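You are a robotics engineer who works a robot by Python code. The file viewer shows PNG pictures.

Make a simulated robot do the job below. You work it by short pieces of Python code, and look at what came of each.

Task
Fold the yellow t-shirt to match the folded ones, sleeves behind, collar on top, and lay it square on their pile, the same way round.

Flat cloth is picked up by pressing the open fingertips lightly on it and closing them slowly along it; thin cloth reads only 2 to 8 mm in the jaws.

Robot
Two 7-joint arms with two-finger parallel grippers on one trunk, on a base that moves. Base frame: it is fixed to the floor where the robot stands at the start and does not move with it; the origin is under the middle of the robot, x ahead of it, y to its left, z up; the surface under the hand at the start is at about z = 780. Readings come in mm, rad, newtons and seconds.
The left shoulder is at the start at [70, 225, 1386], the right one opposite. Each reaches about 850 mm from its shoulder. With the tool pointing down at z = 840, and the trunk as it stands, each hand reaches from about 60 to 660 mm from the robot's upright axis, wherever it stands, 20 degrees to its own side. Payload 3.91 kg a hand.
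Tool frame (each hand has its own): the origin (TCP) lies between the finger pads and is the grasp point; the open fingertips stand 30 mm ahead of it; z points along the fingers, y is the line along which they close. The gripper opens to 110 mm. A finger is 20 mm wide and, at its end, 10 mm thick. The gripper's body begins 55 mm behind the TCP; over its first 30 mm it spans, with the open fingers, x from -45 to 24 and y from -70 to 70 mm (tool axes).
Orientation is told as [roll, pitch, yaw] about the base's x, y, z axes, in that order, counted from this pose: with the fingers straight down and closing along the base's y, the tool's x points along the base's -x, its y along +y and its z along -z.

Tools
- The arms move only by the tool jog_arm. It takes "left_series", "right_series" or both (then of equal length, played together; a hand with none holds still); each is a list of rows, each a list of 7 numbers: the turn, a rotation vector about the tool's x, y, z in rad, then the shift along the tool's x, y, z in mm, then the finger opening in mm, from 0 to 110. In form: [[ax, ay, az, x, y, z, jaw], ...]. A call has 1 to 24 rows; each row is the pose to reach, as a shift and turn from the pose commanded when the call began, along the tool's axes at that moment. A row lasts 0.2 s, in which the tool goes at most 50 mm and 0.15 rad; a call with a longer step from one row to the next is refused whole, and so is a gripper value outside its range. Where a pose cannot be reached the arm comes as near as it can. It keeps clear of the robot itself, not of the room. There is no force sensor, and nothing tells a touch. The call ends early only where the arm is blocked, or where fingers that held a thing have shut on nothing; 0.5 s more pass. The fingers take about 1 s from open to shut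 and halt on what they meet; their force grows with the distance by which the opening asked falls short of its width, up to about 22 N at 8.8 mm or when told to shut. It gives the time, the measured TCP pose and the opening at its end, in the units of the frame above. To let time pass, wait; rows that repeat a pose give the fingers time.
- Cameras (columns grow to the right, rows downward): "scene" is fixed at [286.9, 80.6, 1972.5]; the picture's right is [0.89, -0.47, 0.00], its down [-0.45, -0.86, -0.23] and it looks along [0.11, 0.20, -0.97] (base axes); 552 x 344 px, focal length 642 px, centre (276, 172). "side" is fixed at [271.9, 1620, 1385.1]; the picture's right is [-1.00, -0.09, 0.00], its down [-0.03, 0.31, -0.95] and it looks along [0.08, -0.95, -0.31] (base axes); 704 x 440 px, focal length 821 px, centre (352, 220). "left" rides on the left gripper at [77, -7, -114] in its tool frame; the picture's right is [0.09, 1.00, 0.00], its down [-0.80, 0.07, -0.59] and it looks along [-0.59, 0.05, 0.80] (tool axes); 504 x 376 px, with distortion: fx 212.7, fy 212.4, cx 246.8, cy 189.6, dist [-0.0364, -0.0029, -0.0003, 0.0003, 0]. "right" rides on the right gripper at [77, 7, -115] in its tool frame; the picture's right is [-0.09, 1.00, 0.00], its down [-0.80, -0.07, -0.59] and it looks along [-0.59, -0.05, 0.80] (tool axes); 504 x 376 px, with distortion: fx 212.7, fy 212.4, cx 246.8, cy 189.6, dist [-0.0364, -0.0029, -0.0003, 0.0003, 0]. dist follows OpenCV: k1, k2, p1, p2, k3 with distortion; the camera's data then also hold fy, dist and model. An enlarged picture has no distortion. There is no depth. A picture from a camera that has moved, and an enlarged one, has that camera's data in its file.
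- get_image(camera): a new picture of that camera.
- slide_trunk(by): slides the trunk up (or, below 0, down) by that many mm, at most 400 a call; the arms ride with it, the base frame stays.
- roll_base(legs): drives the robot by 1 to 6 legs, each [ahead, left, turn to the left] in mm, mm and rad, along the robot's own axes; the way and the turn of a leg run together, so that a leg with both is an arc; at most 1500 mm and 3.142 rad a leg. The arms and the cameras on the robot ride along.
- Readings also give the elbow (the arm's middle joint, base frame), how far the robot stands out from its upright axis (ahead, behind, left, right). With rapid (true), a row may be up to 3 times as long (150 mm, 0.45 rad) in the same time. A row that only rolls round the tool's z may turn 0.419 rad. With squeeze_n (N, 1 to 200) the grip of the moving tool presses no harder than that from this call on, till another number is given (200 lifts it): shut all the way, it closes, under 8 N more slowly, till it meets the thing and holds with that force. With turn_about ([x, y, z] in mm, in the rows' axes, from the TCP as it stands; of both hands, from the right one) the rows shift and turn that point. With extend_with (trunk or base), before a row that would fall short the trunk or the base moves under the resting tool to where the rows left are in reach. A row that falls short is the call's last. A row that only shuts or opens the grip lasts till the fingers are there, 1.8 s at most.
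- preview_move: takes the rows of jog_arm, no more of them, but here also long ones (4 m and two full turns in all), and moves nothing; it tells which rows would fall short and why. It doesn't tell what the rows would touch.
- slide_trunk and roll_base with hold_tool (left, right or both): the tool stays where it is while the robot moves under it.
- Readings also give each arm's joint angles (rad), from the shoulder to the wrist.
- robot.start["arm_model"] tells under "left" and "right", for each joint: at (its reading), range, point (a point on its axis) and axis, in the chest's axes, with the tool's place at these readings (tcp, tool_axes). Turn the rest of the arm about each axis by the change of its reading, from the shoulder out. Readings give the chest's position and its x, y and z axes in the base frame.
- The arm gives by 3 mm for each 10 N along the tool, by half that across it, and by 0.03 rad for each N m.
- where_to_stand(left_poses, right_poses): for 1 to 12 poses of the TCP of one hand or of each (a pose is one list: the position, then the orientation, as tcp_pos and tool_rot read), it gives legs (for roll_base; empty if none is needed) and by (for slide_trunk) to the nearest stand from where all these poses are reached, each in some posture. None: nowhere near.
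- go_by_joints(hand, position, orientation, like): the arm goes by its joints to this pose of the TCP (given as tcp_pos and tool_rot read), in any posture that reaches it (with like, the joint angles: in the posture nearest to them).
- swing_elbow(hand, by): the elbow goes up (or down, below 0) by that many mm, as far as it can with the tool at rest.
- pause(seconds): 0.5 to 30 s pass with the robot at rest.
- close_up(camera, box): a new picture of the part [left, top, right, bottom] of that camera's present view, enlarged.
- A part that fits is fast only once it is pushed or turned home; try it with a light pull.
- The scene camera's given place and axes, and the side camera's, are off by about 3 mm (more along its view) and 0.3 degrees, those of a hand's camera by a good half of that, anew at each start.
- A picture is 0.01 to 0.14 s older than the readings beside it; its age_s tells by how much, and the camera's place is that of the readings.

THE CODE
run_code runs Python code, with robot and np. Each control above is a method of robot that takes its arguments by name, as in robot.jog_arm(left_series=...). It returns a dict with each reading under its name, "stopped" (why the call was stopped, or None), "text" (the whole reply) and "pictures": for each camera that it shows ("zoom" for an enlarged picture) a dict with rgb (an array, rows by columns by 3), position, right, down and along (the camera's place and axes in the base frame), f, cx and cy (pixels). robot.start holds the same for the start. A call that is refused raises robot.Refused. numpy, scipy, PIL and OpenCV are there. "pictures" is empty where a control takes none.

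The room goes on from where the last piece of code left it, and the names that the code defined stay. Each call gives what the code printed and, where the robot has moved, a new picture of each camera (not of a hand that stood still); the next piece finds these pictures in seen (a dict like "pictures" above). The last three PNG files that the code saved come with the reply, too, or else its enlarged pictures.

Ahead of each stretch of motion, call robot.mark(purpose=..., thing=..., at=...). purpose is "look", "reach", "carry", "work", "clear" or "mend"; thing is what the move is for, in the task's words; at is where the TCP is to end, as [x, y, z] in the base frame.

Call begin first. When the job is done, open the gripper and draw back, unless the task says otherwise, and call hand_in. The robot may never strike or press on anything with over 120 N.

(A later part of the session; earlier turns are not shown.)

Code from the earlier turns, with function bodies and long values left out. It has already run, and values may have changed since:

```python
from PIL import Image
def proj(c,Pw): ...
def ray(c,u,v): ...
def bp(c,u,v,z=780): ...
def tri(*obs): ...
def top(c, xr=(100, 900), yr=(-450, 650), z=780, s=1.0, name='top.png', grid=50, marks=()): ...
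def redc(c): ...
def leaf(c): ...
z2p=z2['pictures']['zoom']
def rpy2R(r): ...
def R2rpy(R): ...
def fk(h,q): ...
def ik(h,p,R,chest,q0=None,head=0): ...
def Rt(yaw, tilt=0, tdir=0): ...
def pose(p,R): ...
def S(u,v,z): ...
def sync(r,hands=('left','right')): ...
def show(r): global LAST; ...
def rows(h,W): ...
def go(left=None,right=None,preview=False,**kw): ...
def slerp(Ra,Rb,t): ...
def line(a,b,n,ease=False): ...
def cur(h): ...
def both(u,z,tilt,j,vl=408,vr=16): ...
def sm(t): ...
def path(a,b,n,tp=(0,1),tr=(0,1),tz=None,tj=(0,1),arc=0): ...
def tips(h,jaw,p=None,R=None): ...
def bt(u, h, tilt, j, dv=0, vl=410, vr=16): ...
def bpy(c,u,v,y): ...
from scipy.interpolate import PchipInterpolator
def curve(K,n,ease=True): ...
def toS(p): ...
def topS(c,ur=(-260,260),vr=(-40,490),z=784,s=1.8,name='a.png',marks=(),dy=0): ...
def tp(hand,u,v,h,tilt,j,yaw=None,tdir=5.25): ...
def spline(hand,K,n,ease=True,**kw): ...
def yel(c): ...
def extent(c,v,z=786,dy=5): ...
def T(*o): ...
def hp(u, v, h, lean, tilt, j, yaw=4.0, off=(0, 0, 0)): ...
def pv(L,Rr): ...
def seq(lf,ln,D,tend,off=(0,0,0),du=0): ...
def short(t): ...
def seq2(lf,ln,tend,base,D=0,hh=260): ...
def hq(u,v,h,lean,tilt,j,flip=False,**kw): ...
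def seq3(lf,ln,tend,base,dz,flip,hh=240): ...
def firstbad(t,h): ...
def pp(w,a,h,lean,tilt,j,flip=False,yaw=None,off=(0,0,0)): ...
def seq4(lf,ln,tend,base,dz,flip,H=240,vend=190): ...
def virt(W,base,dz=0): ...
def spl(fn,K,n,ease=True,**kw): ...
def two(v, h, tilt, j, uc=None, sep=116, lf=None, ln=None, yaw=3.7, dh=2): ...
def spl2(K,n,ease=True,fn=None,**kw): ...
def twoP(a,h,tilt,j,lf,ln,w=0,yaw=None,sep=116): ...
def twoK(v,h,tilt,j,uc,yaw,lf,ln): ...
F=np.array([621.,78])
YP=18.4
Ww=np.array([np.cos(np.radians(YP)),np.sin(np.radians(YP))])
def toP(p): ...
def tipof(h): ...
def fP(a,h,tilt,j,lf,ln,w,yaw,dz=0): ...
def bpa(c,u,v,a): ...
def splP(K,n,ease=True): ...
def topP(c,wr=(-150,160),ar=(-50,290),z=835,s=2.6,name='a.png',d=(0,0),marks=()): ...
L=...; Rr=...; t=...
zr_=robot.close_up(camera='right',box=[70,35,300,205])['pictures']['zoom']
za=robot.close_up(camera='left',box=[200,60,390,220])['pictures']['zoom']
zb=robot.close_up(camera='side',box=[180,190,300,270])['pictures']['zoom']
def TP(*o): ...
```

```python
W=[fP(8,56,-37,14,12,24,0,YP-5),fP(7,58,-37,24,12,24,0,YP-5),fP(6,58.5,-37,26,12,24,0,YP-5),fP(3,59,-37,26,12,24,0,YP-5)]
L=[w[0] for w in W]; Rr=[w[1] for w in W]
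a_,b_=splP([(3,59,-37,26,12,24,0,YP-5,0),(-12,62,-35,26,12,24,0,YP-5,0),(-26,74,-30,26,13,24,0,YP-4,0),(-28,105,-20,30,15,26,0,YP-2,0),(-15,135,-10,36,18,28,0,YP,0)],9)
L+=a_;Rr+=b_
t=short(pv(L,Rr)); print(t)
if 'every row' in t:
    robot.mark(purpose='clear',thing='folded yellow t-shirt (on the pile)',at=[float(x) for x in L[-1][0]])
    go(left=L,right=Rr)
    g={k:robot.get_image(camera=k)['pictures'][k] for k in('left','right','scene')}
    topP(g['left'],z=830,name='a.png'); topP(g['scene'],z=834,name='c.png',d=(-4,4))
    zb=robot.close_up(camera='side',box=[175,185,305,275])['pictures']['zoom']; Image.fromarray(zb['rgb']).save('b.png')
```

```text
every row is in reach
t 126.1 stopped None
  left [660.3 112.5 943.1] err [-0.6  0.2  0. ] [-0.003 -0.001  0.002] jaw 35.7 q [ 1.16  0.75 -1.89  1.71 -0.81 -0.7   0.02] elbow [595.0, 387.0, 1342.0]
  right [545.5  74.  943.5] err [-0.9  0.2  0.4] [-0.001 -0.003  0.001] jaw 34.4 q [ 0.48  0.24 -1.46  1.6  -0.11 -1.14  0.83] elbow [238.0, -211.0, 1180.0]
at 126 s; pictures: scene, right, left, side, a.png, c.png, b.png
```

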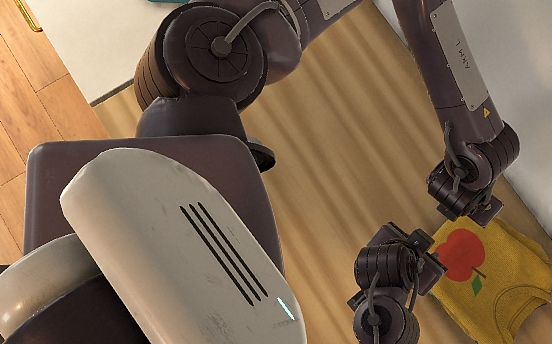

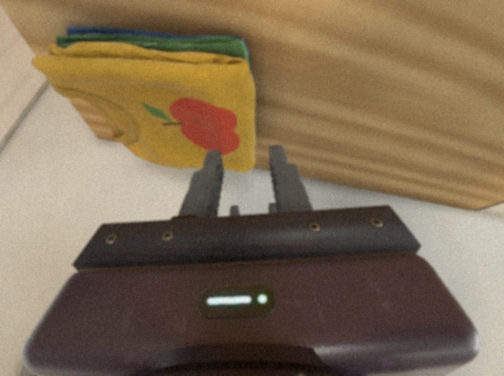

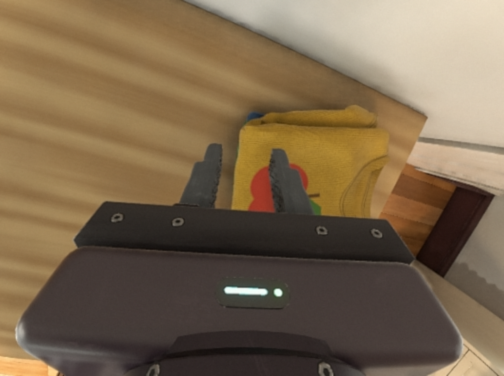

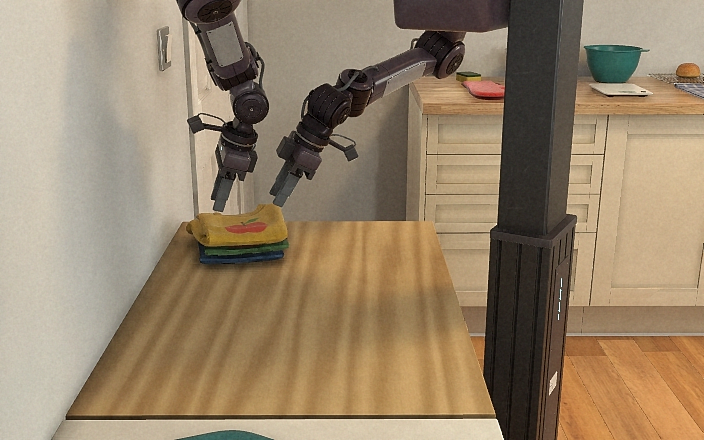

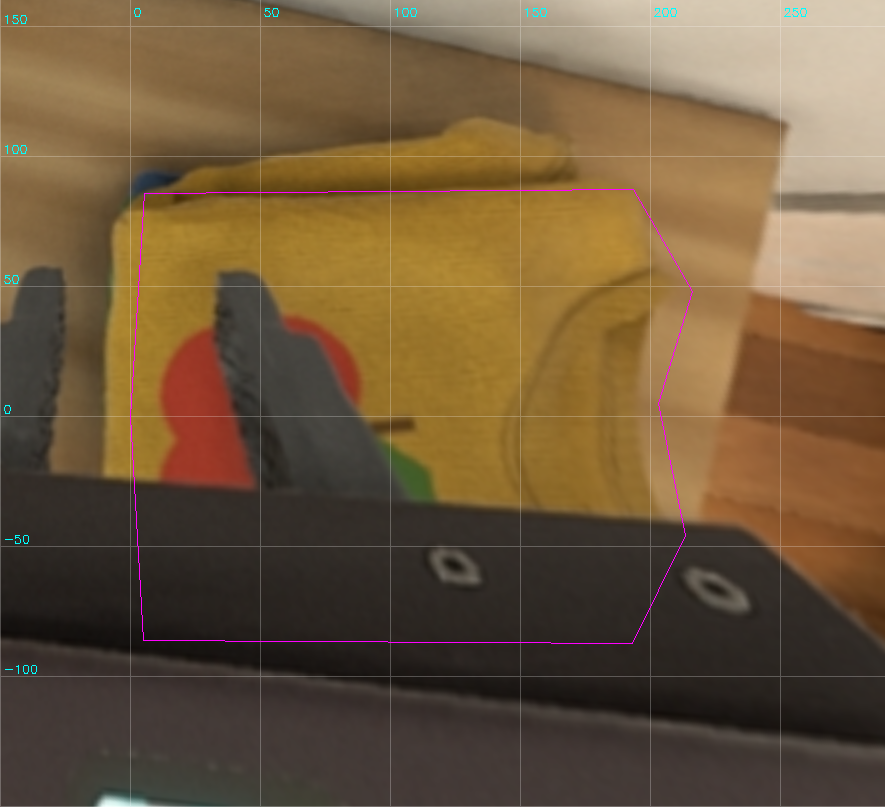

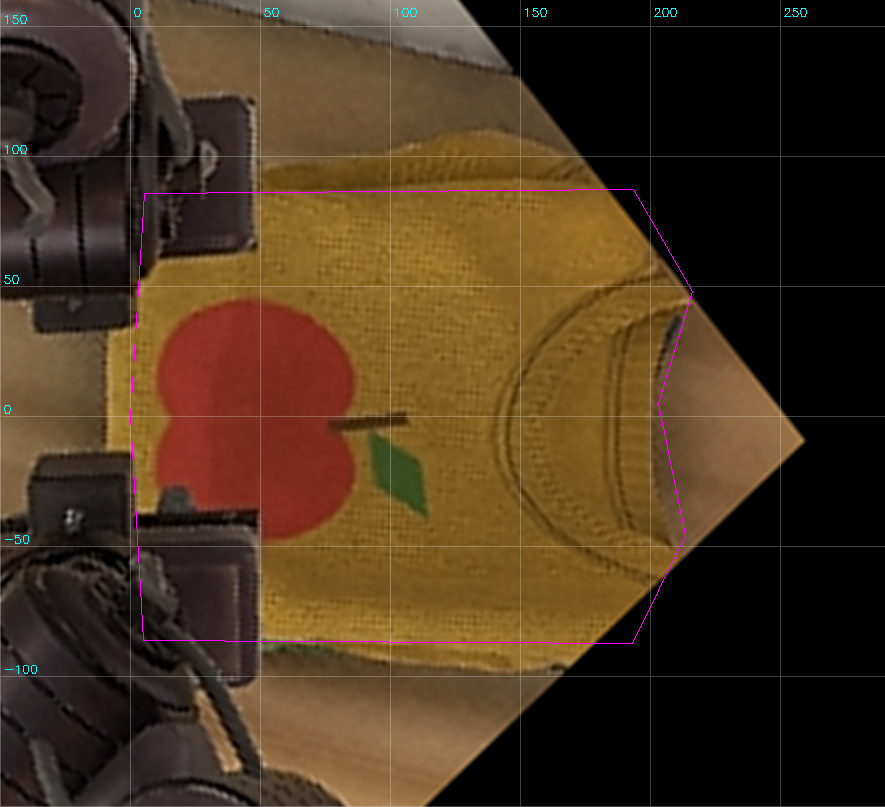

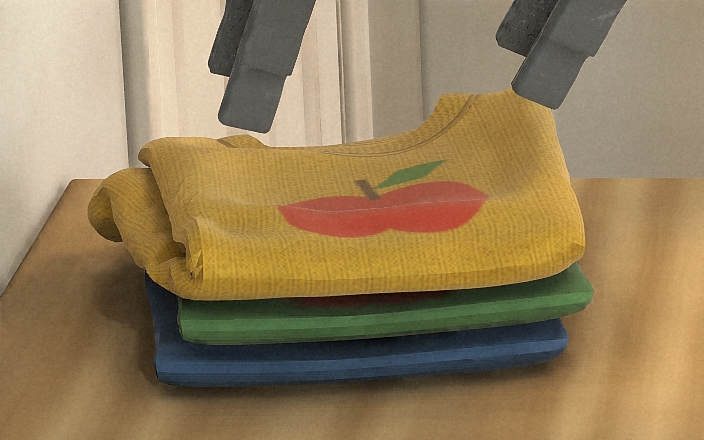

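```python
P14=dict(seen)
print(toP(tipof('left')),toP(tipof('right')))
def splH(K,n,flip):
    K=np.array(K,float); s=np.r_[0,np.cumsum(np.linalg.norm(np.diff(K[:,:3],axis=0),axis=1)+1e-6)]; s/=s[-1]
    f=PchipInterpolator(s,K); return [pp(*k,flip=flip) for k in f(sm(np.arange(1,n+1)/n))]
L1=splH([(58,-15,135,18,-10,36),(98,70,115,27,-3,50),(126,106,75,30,0,55),(131,108,50,30,0,55),(131,108,33,30,0,55)],13,True)
R1=splH([(-58,-15,137,28,-10,36),(-100,85,112,30,-3,42),(-120,136,72,30,0,45),(-122,138,52,30,0,45),(-122,138,40,30,0,45)],13,False)
L2=splH([(131,108,33,30,0,55),(114,108,35,30,0,55),(100,108,42,30,0,55),(95,108,46,30,0,55)],8,True)
R2=splH([(-122,138,40,30,0,45),(-110,138,40,30,0,45),(-98,138,40,30,0,45)],8,False)
t=short(pv(L1+L2,R1+R2)); print(t)
if 'every row' in t:
    robot.mark(purpose='work',thing='folded yellow t-shirt (square its sides on the pile)',at=[float(x) for x in L2[-1][0]])
    go(left=L1,right=R1)
    za=robot.close_up(camera='left',box=[120,70,380,230])['pictures']['zoom']
    zr_=robot.close_up(camera='right',box=[120,70,380,230])['pictures']['zoom']
    zb=robot.close_up(camera='side',box=[165,165,335,280])['pictures']['zoom']
```

```text
[ 57.99870409 -15.00049814] [-58.00070953 -15.00063282]
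every row is in reach
t 130.0 stopped None
  left [765.   10.  838.4] err [-0.2 -2.1 -0.6] [-0.001 -0.002 -0.001] jaw 54.5 q [ 0.92 -0.12 -1.89  0.27 -0.71 -0.48 -0.35] elbow [512.0, 157.0, 1257.0]
  right [534.3 -96.7 846.6] err [-0.3 -0.5  0.6] [-0.002 -0.002 -0.002] jaw 44.5 q [ 0.37  0.54 -1.21  1.42 -0.29 -0.54  0.79] elbow [170.0, -273.0, 1194.0]
at 130 s; pictures: scene, right, left, side, 337_zoom.png, 338_zoom.png, 339_zoom.png
```

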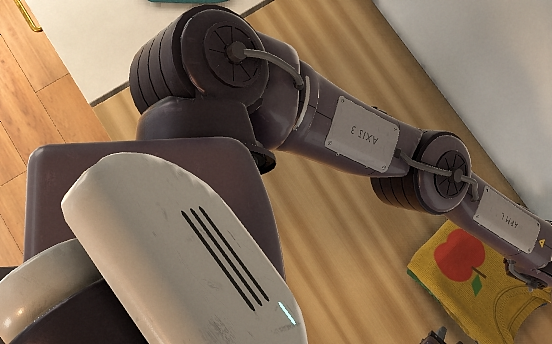

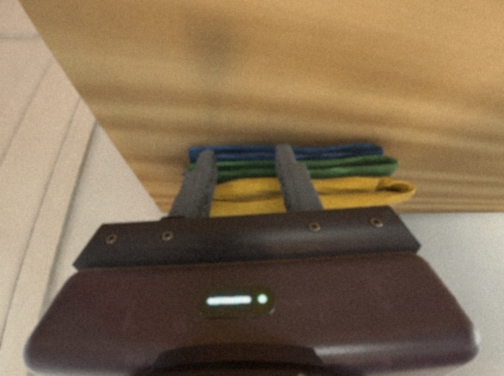

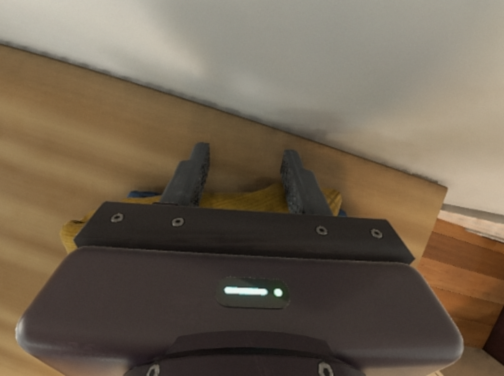

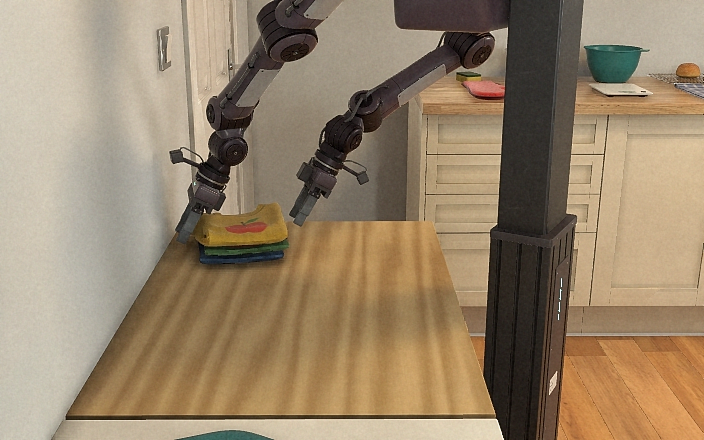

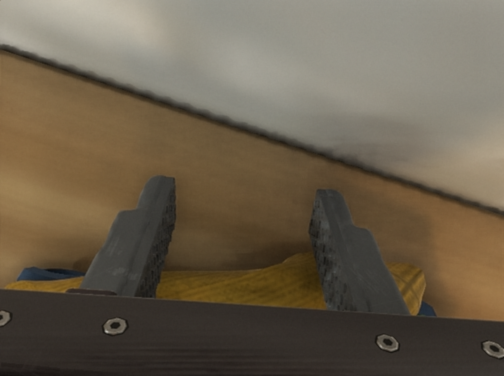

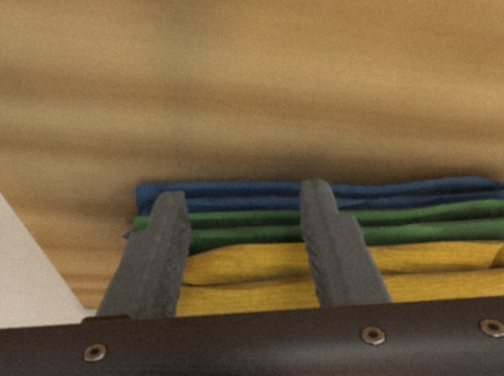

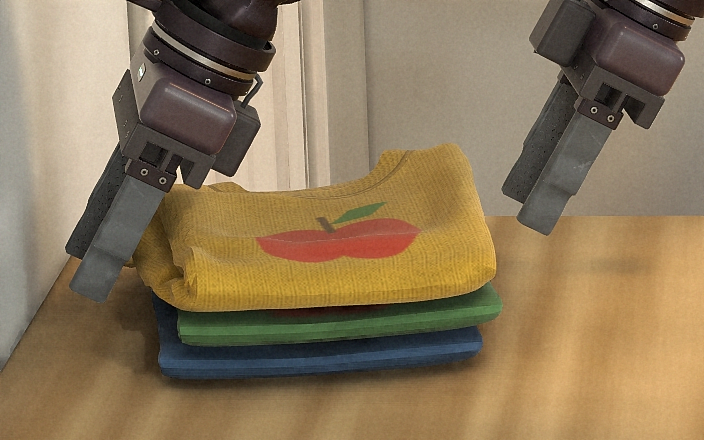

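```python
def bpw(c,u,v,w):
    o,d=ray(c,u,v); n=np.r_[Ww,0]; p=o+d*((np.r_[F+w*Ww,0]-o)@n)/(d@n); return np.r_[toP(p)[1],p[2]-780].round(1)
for w in (-84,-89,-95):
    print(w,[bpw(zr_,250,v,w).tolist() for v in (184,211,226,244,262,283,300)])
```

```text
-84 [[138.0, 2.5], [138.7, 19.0], [139.1, 27.8], [139.5, 37.9], [139.9, 47.6], [140.4, 58.5], [140.7, 67.0]]
-89 [[137.8, 6.0], [138.5, 22.1], [138.8, 30.6], [139.3, 40.4], [139.7, 49.9], [140.1, 60.4], [140.5, 68.6]]
-95 [[137.6, 10.2], [138.2, 25.7], [138.6, 33.9], [139.0, 43.4], [139.4, 52.5], [139.8, 62.7], [140.2, 70.7]]
at 130 s; pictures: none, as the robot has not moved
```

```python
R2=splH([(-122,138,40,30,0,45),(-108,138,43,30,0,45),(-96,138,43,30,0,45)],8,False)
go(left=L2,right=R2)
za=robot.close_up(camera='left',box=[120,70,380,230])['pictures']['zoom']
zb=robot.close_up(camera='side',box=[165,165,335,280])['pictures']['zoom']
```

```text
t 132.8 stopped None
  left [730.2   1.2 852.6] err [-0.8  0.4  0.6] [-0.001 -0.002  0.   ] jaw 54.6 q [ 0.96  0.02 -1.83  0.63 -0.8  -0.67 -0.22] elbow [540.0, 190.0, 1266.0]
  right [558.6 -87.8 849.7] err [-0.6  0.2  0.7] [-0.002 -0.002 -0.002] jaw 44.4 q [ 0.4   0.47 -1.2   1.35 -0.32 -0.55  0.79] elbow [189.0, -261.0, 1191.0]
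at 133 s; pictures: scene, right, left, side, 342_zoom.png, 343_zoom.png
```

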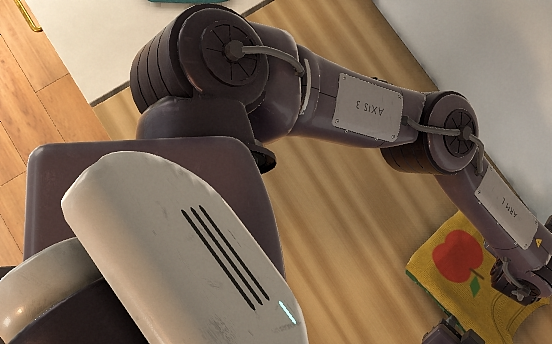

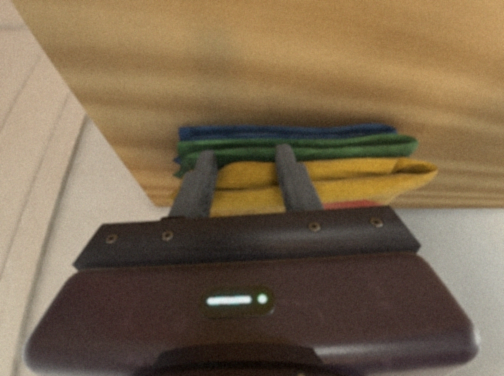

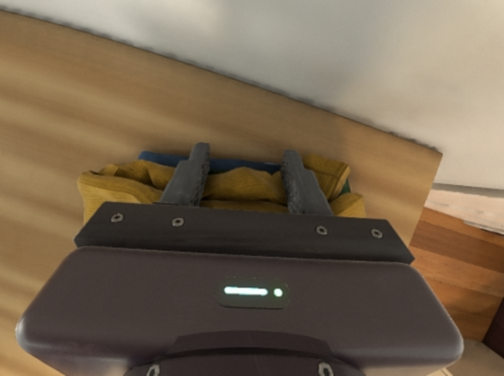

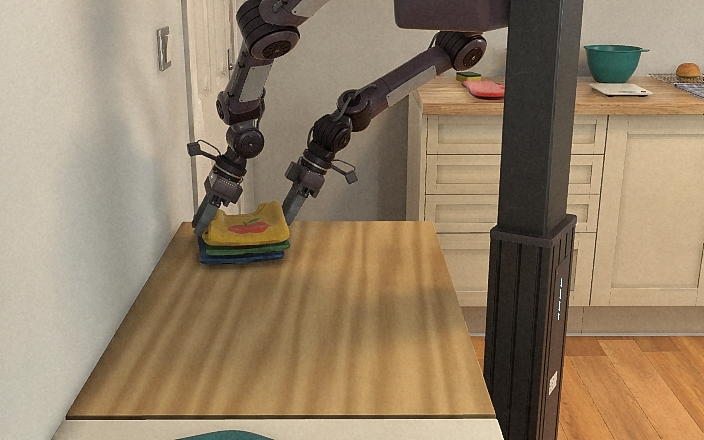

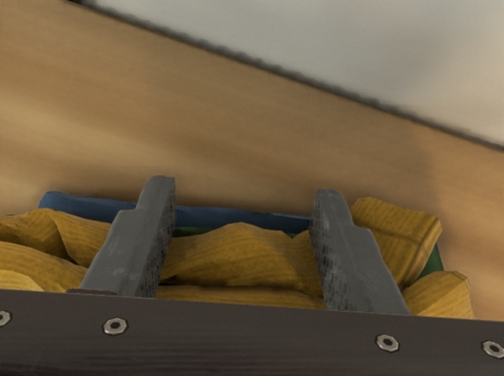

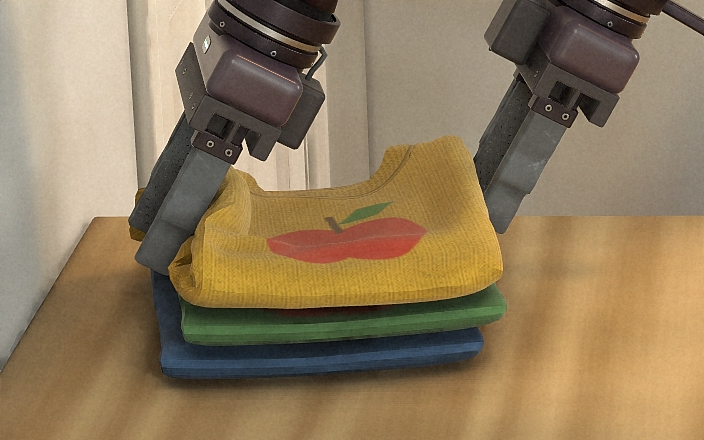

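```python
L=splH([(95,108,46,30,0,55),(112,108,52,30,0,55),(118,108,85,30,0,55),(90,105,150,27,0,55)],9,True)
Rr=splH([(-96,138,43,30,0,45),(-113,138,47,30,0,45),(-128,135,85,30,0,45),(-135,125,150,30,0,45)],9,False)
t=short(pv(L,Rr)); print(t)
if 'every row' in t:
    robot.mark(purpose='clear',thing='folded yellow t-shirt (on the pile)',at=[float(x) for x in L[-1][0]])
    go(left=L,right=Rr)
    g={k:robot.get_image(camera=k)['pictures'][k] for k in('left','right','scene')}
    topP(g['left'],z=826,name='a.png'); topP(g['scene'],z=834,name='c.png',d=(-4,4))
    zb=robot.close_up(camera='side',box=[175,185,305,275])['pictures']['zoom']; Image.fromarray(zb['rgb']).save('b.png')
```

```text
every row is in reach
t 135.3 stopped None
  left [725.5   2.9 957.5] err [-1.1  0.4  0.8] [-0.001 -0.004 -0.004] jaw 54.5 q [ 1.12  0.24 -1.68  1.09 -1.17 -0.76 -0.  ] elbow [587.0, 239.0, 1311.0]
  right [517.4 -87.8 956.3] err [-0.7  0.2  0.3] [-0.004 -0.003 -0.003] jaw 44.5 q [ 0.37  0.7  -1.1   1.83 -0.53 -0.76  1.01] elbow [145.0, -308.0, 1220.0]
at 135 s; pictures: scene, right, left, side, a.png, c.png, b.png
```

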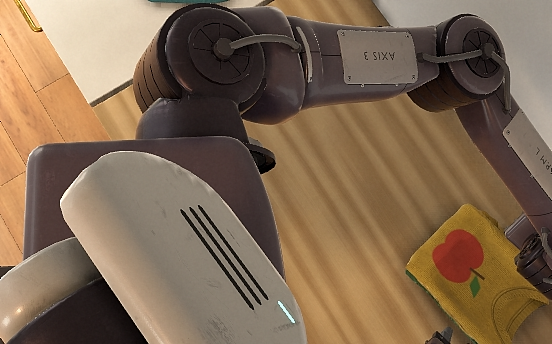

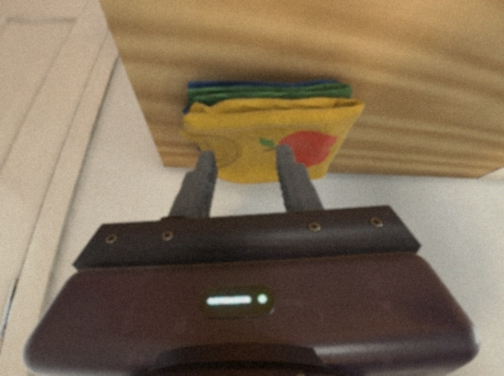

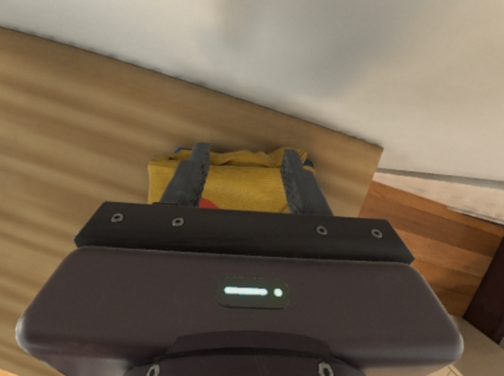

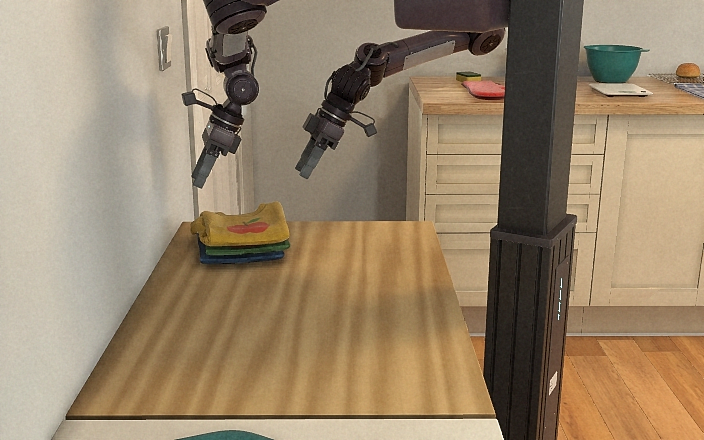

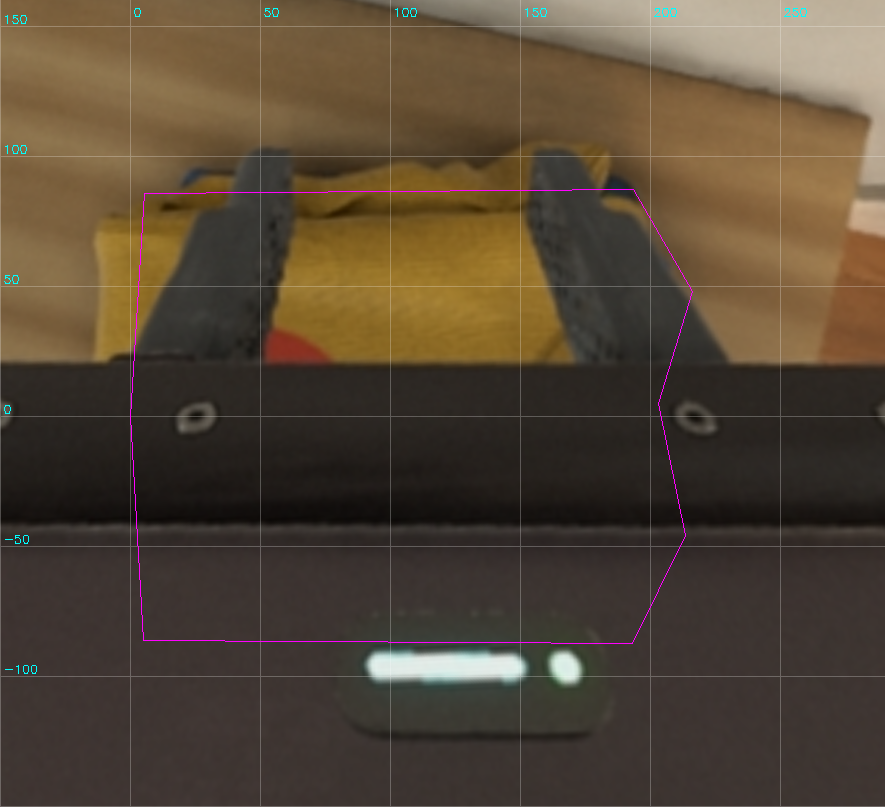

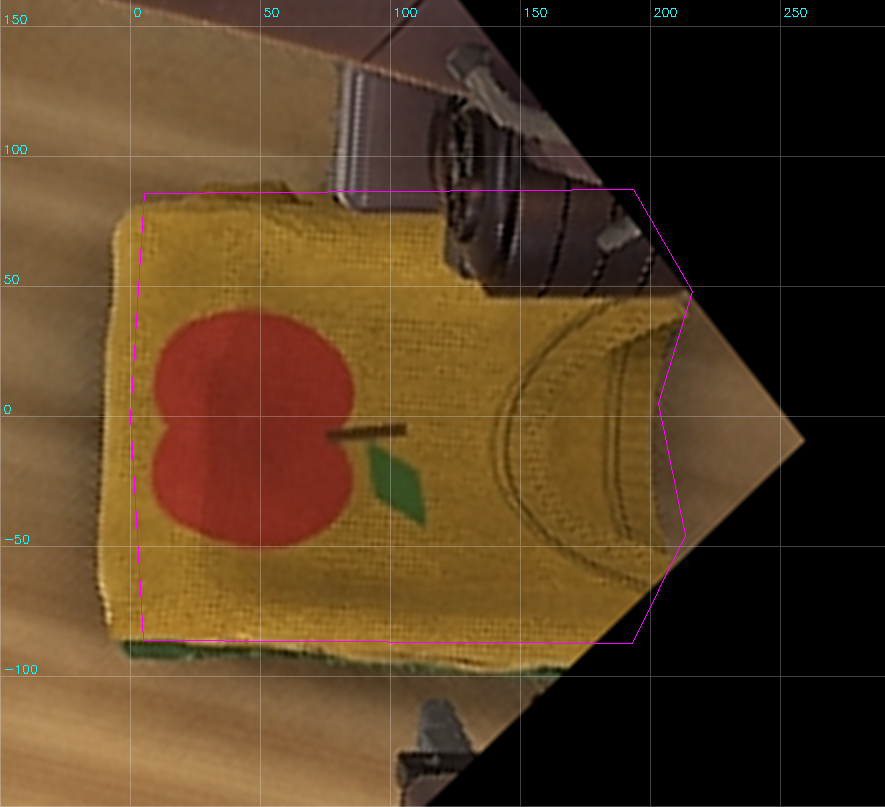

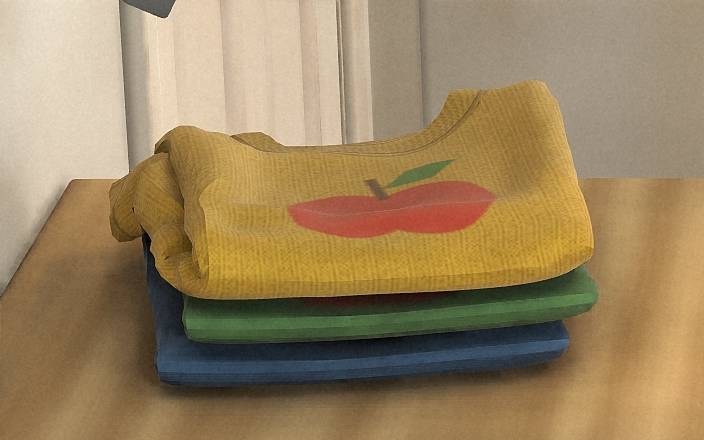

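```python
L1=splH([(90,105,150,27,0,55),(116,110,95,30,0,85),(126,113,55,30,0,100),(126,113,33,30,0,100)],10,True)
R1=splH([(-135,125,150,30,0,45),(-80,155,110,28,0,42),(-60,163,82,27,0,40),(-60,163,58,27,0,40)],10,False)
L2=splH([(126,113,33,30,0,100),(110,113,35,30,0,100),(98,113,42,30,0,100),(91,113,47,30,0,100)],7,True)
R2=[R1[-1]]*7
L3=splH([(91,113,47,30,0,100),(110,113,52,30,0,100),(116,112,85,30,0,100),(80,70,160,25,0,100),(10,-40,210,15,0,100)],13,True)
R3=splH([(-60,163,58,27,0,40),(-61,163,80,27,0,42),(-80,160,120,27,0,60),(-150,150,180,25,0,100),(-200,150,200,22,0,100)],13,False)
t=short(pv((L1+L2+L3)[1::2],(R1+R2+R3)[1::2])); print(t)
if 'every row' in t:
    robot.mark(purpose='work',thing='folded yellow t-shirt (tuck in the hem corner, press it flat)',at=[float(x) for x in L2[-1][0]])
    r=go(left=L1+L2,right=R1+R2)
    za=robot.close_up(camera='left',box=[120,70,380,230])['pictures']['zoom']
    zb=robot.close_up(camera='side',box=[165,165,335,280])['pictures']['zoom']
```

```text
every row is in reach
t 139.0 stopped None
  left [728.9  -5.  853.9] err [0.1 0.2 0.9] [ 0.004 -0.002  0.003] jaw 98.6 q [ 0.95  0.   -1.8   0.61 -0.81 -0.69 -0.25] elbow [536.0, 185.0, 1264.0]
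  right [ 602.1 -100.4  865.7] err [-0.5 -0.5  1. ] [ 0.001  0.003 -0.001] jaw 40.5 q [ 0.52  0.38 -1.15  1.23 -0.5  -0.56  0.86] elbow [230.0, -254.0, 1198.0]
at 139 s; pictures: scene, right, left, side, 354_zoom.png, 355_zoom.png
```

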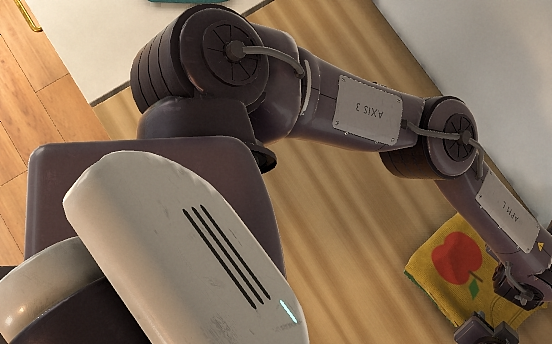

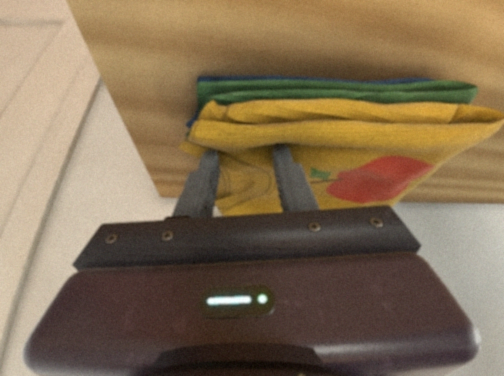

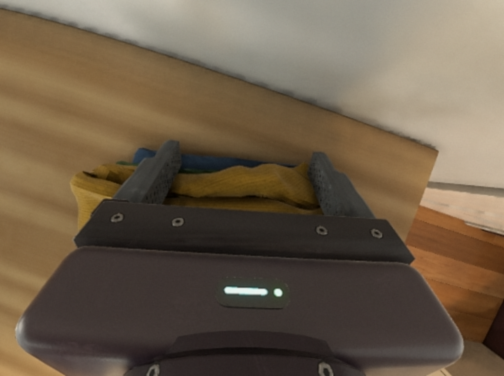

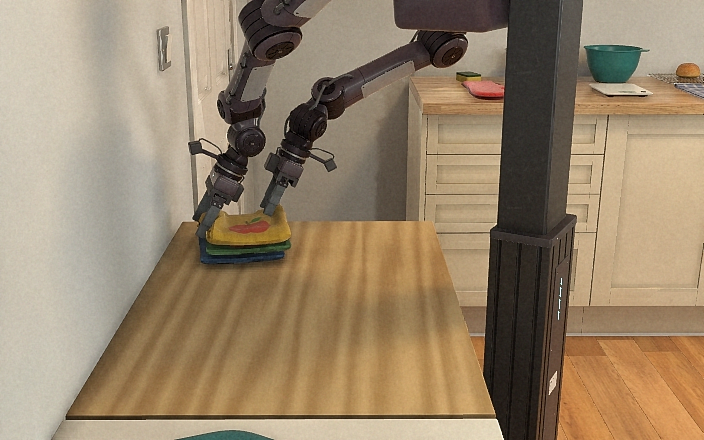

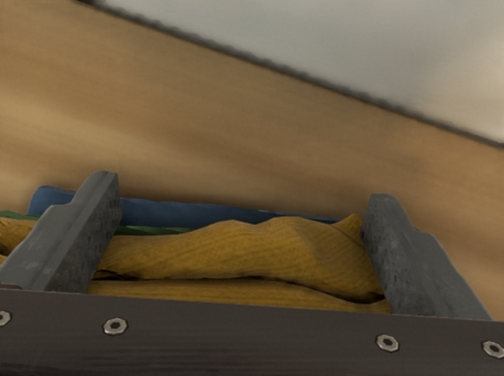

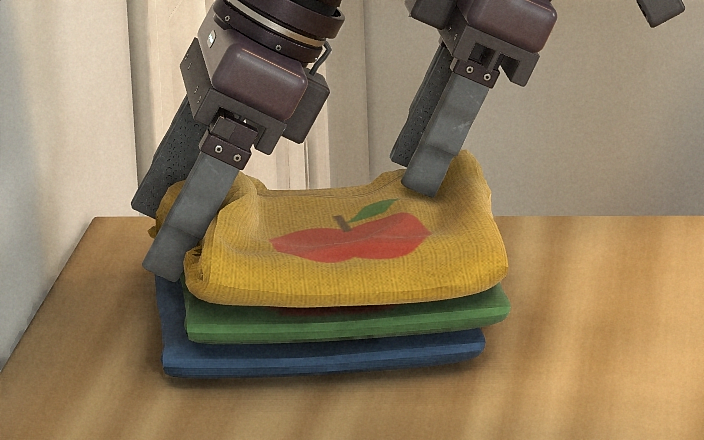

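```python
robot.mark(purpose='clear',thing='folded yellow t-shirt (on the pile)',at=[float(x) for x in L3[-1][0]])
go(left=L3,right=R3)
g={k:robot.get_image(camera=k)['pictures'][k] for k in('left','right','scene')}
topP(g['scene'],z=834,name='c.png',d=(-4,4)); topP(g['right'],z=836,name='a.png')
zb=robot.close_up(camera='side',box=[175,185,305,275])['pictures']['zoom']; Image.fromarray(zb['rgb']).save('b.png')
```

```text
t 142.9 stopped None
  left [ 609.2  116.7 1019.4] err [-1.3  0.   0.4] [-0.003 -0.003  0.002] jaw 98.6 q [ 1.37  0.66 -1.91  1.91 -1.3  -0.55  0.46] elbow [615.0, 355.0, 1384.0]
  right [ 466.1 -131.4 1007.7] err [-1.8 -0.4 -0.1] [-0.001  0.002  0.002] jaw 99.8 q [ 0.39  0.84 -0.93  2.04 -1.01 -0.77  1.37] elbow [128.0, -337.0, 1249.0]
at 143 s; pictures: scene, right, left, side, c.png, a.png, b.png
```

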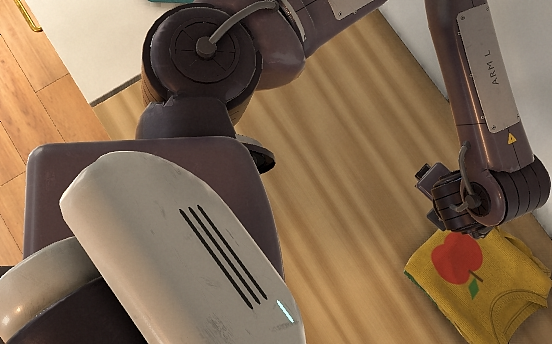

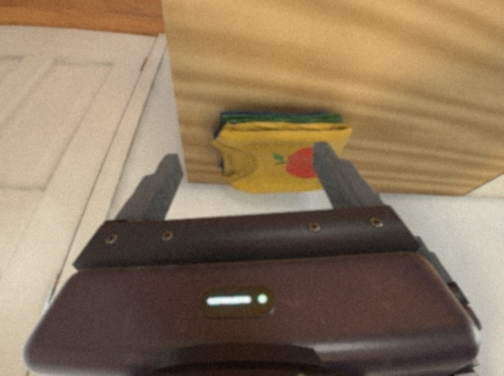

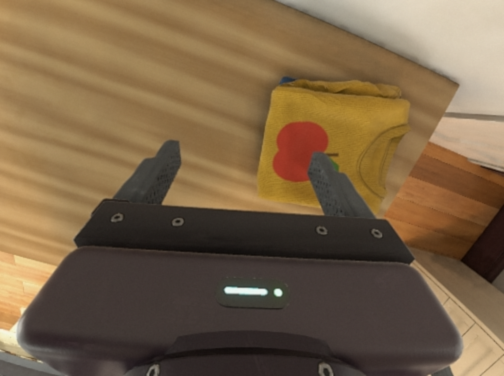

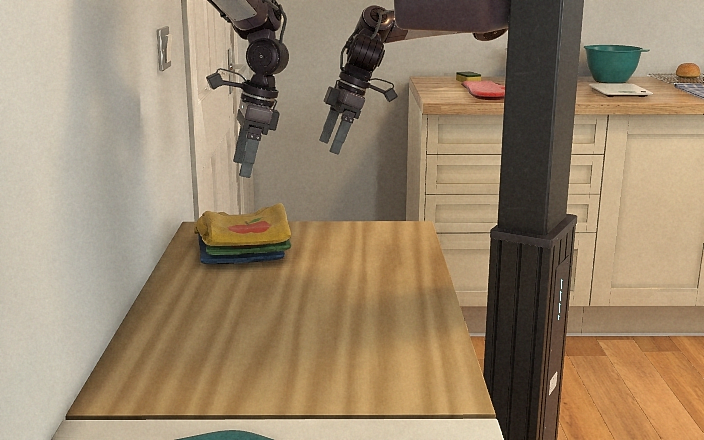

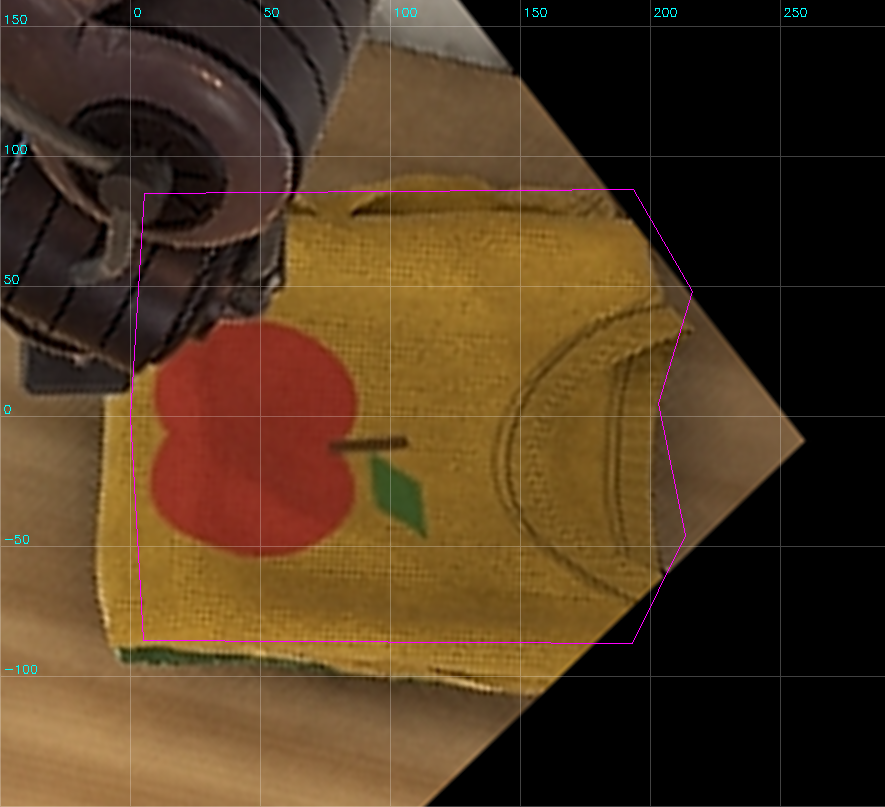

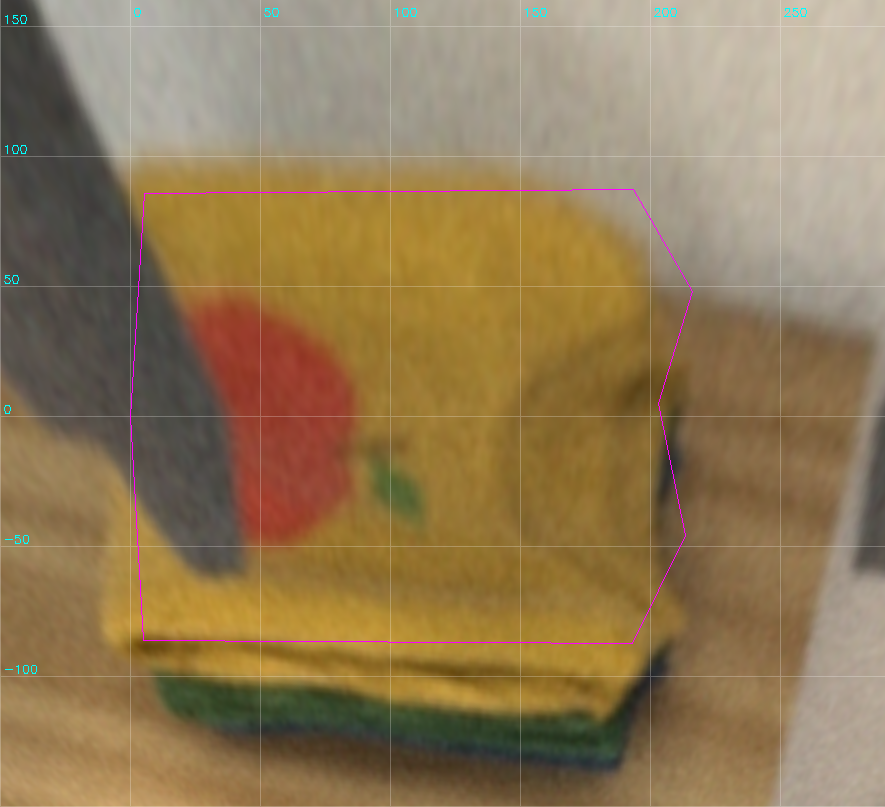

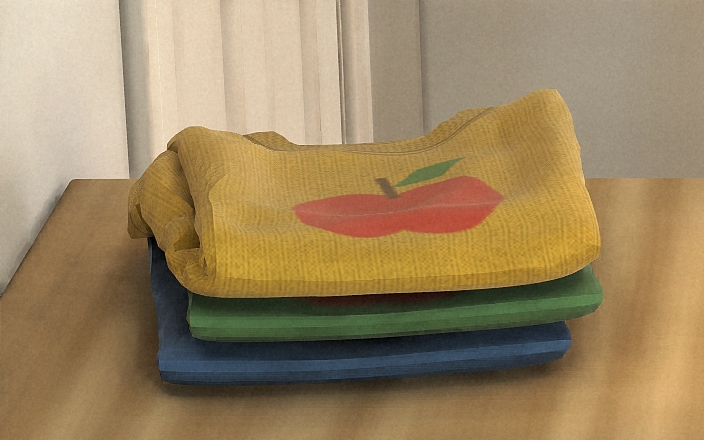

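```python
topP(seen['left'],z=835,name='a.png')
z=robot.close_up(camera='left',box=[235,55,435,225])['pictures']['zoom']; Image.fromarray(z['rgb']).save('b.png')
print('green near fold corner now/before',bpa(zb,603,300,3),bpa(z2p,592,243,3))
print('blue near fold corner now/before',bpa(zb,572,338,8),bpa(z2p,564,300,8))
```

```text
green near fold corner now/before [-91.5  31.2] [-87.4  35.1]
blue near fold corner now/before [-78.6  13.4] [-76.8  11.1]
at 143 s; pictures: a.png, b.png
```

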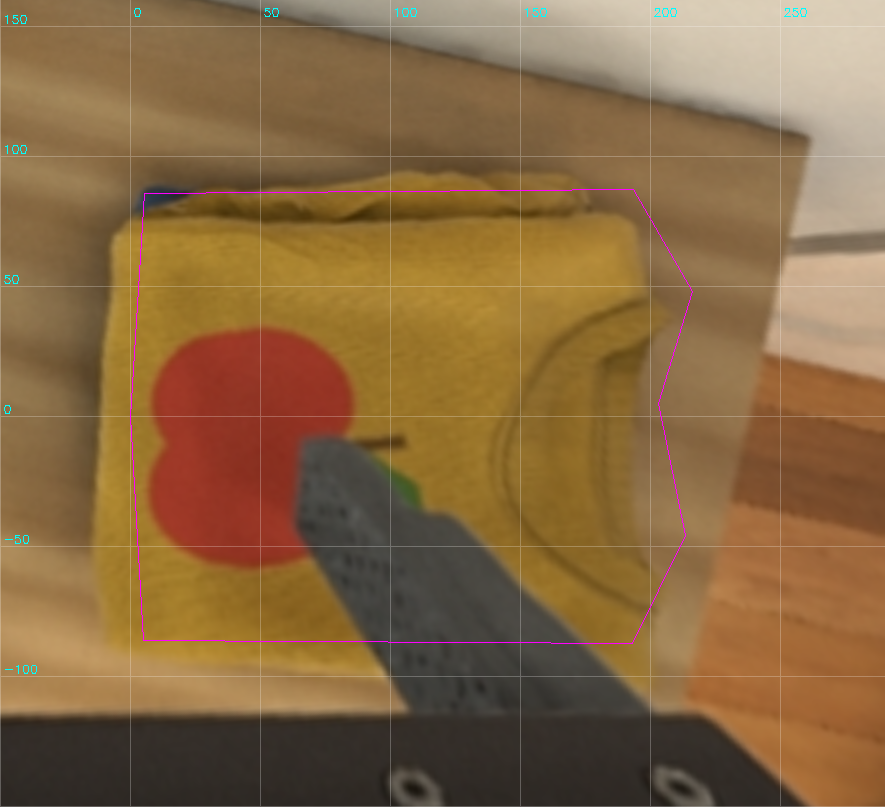

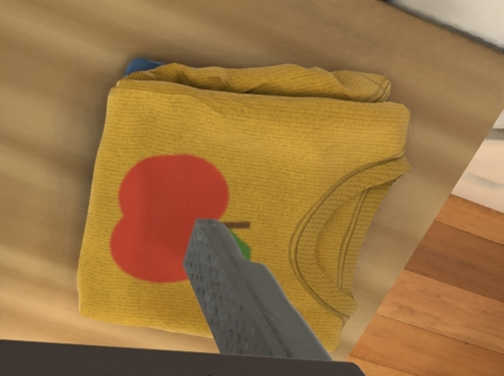

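Request:
hand_in()

```text
Handed in.
```

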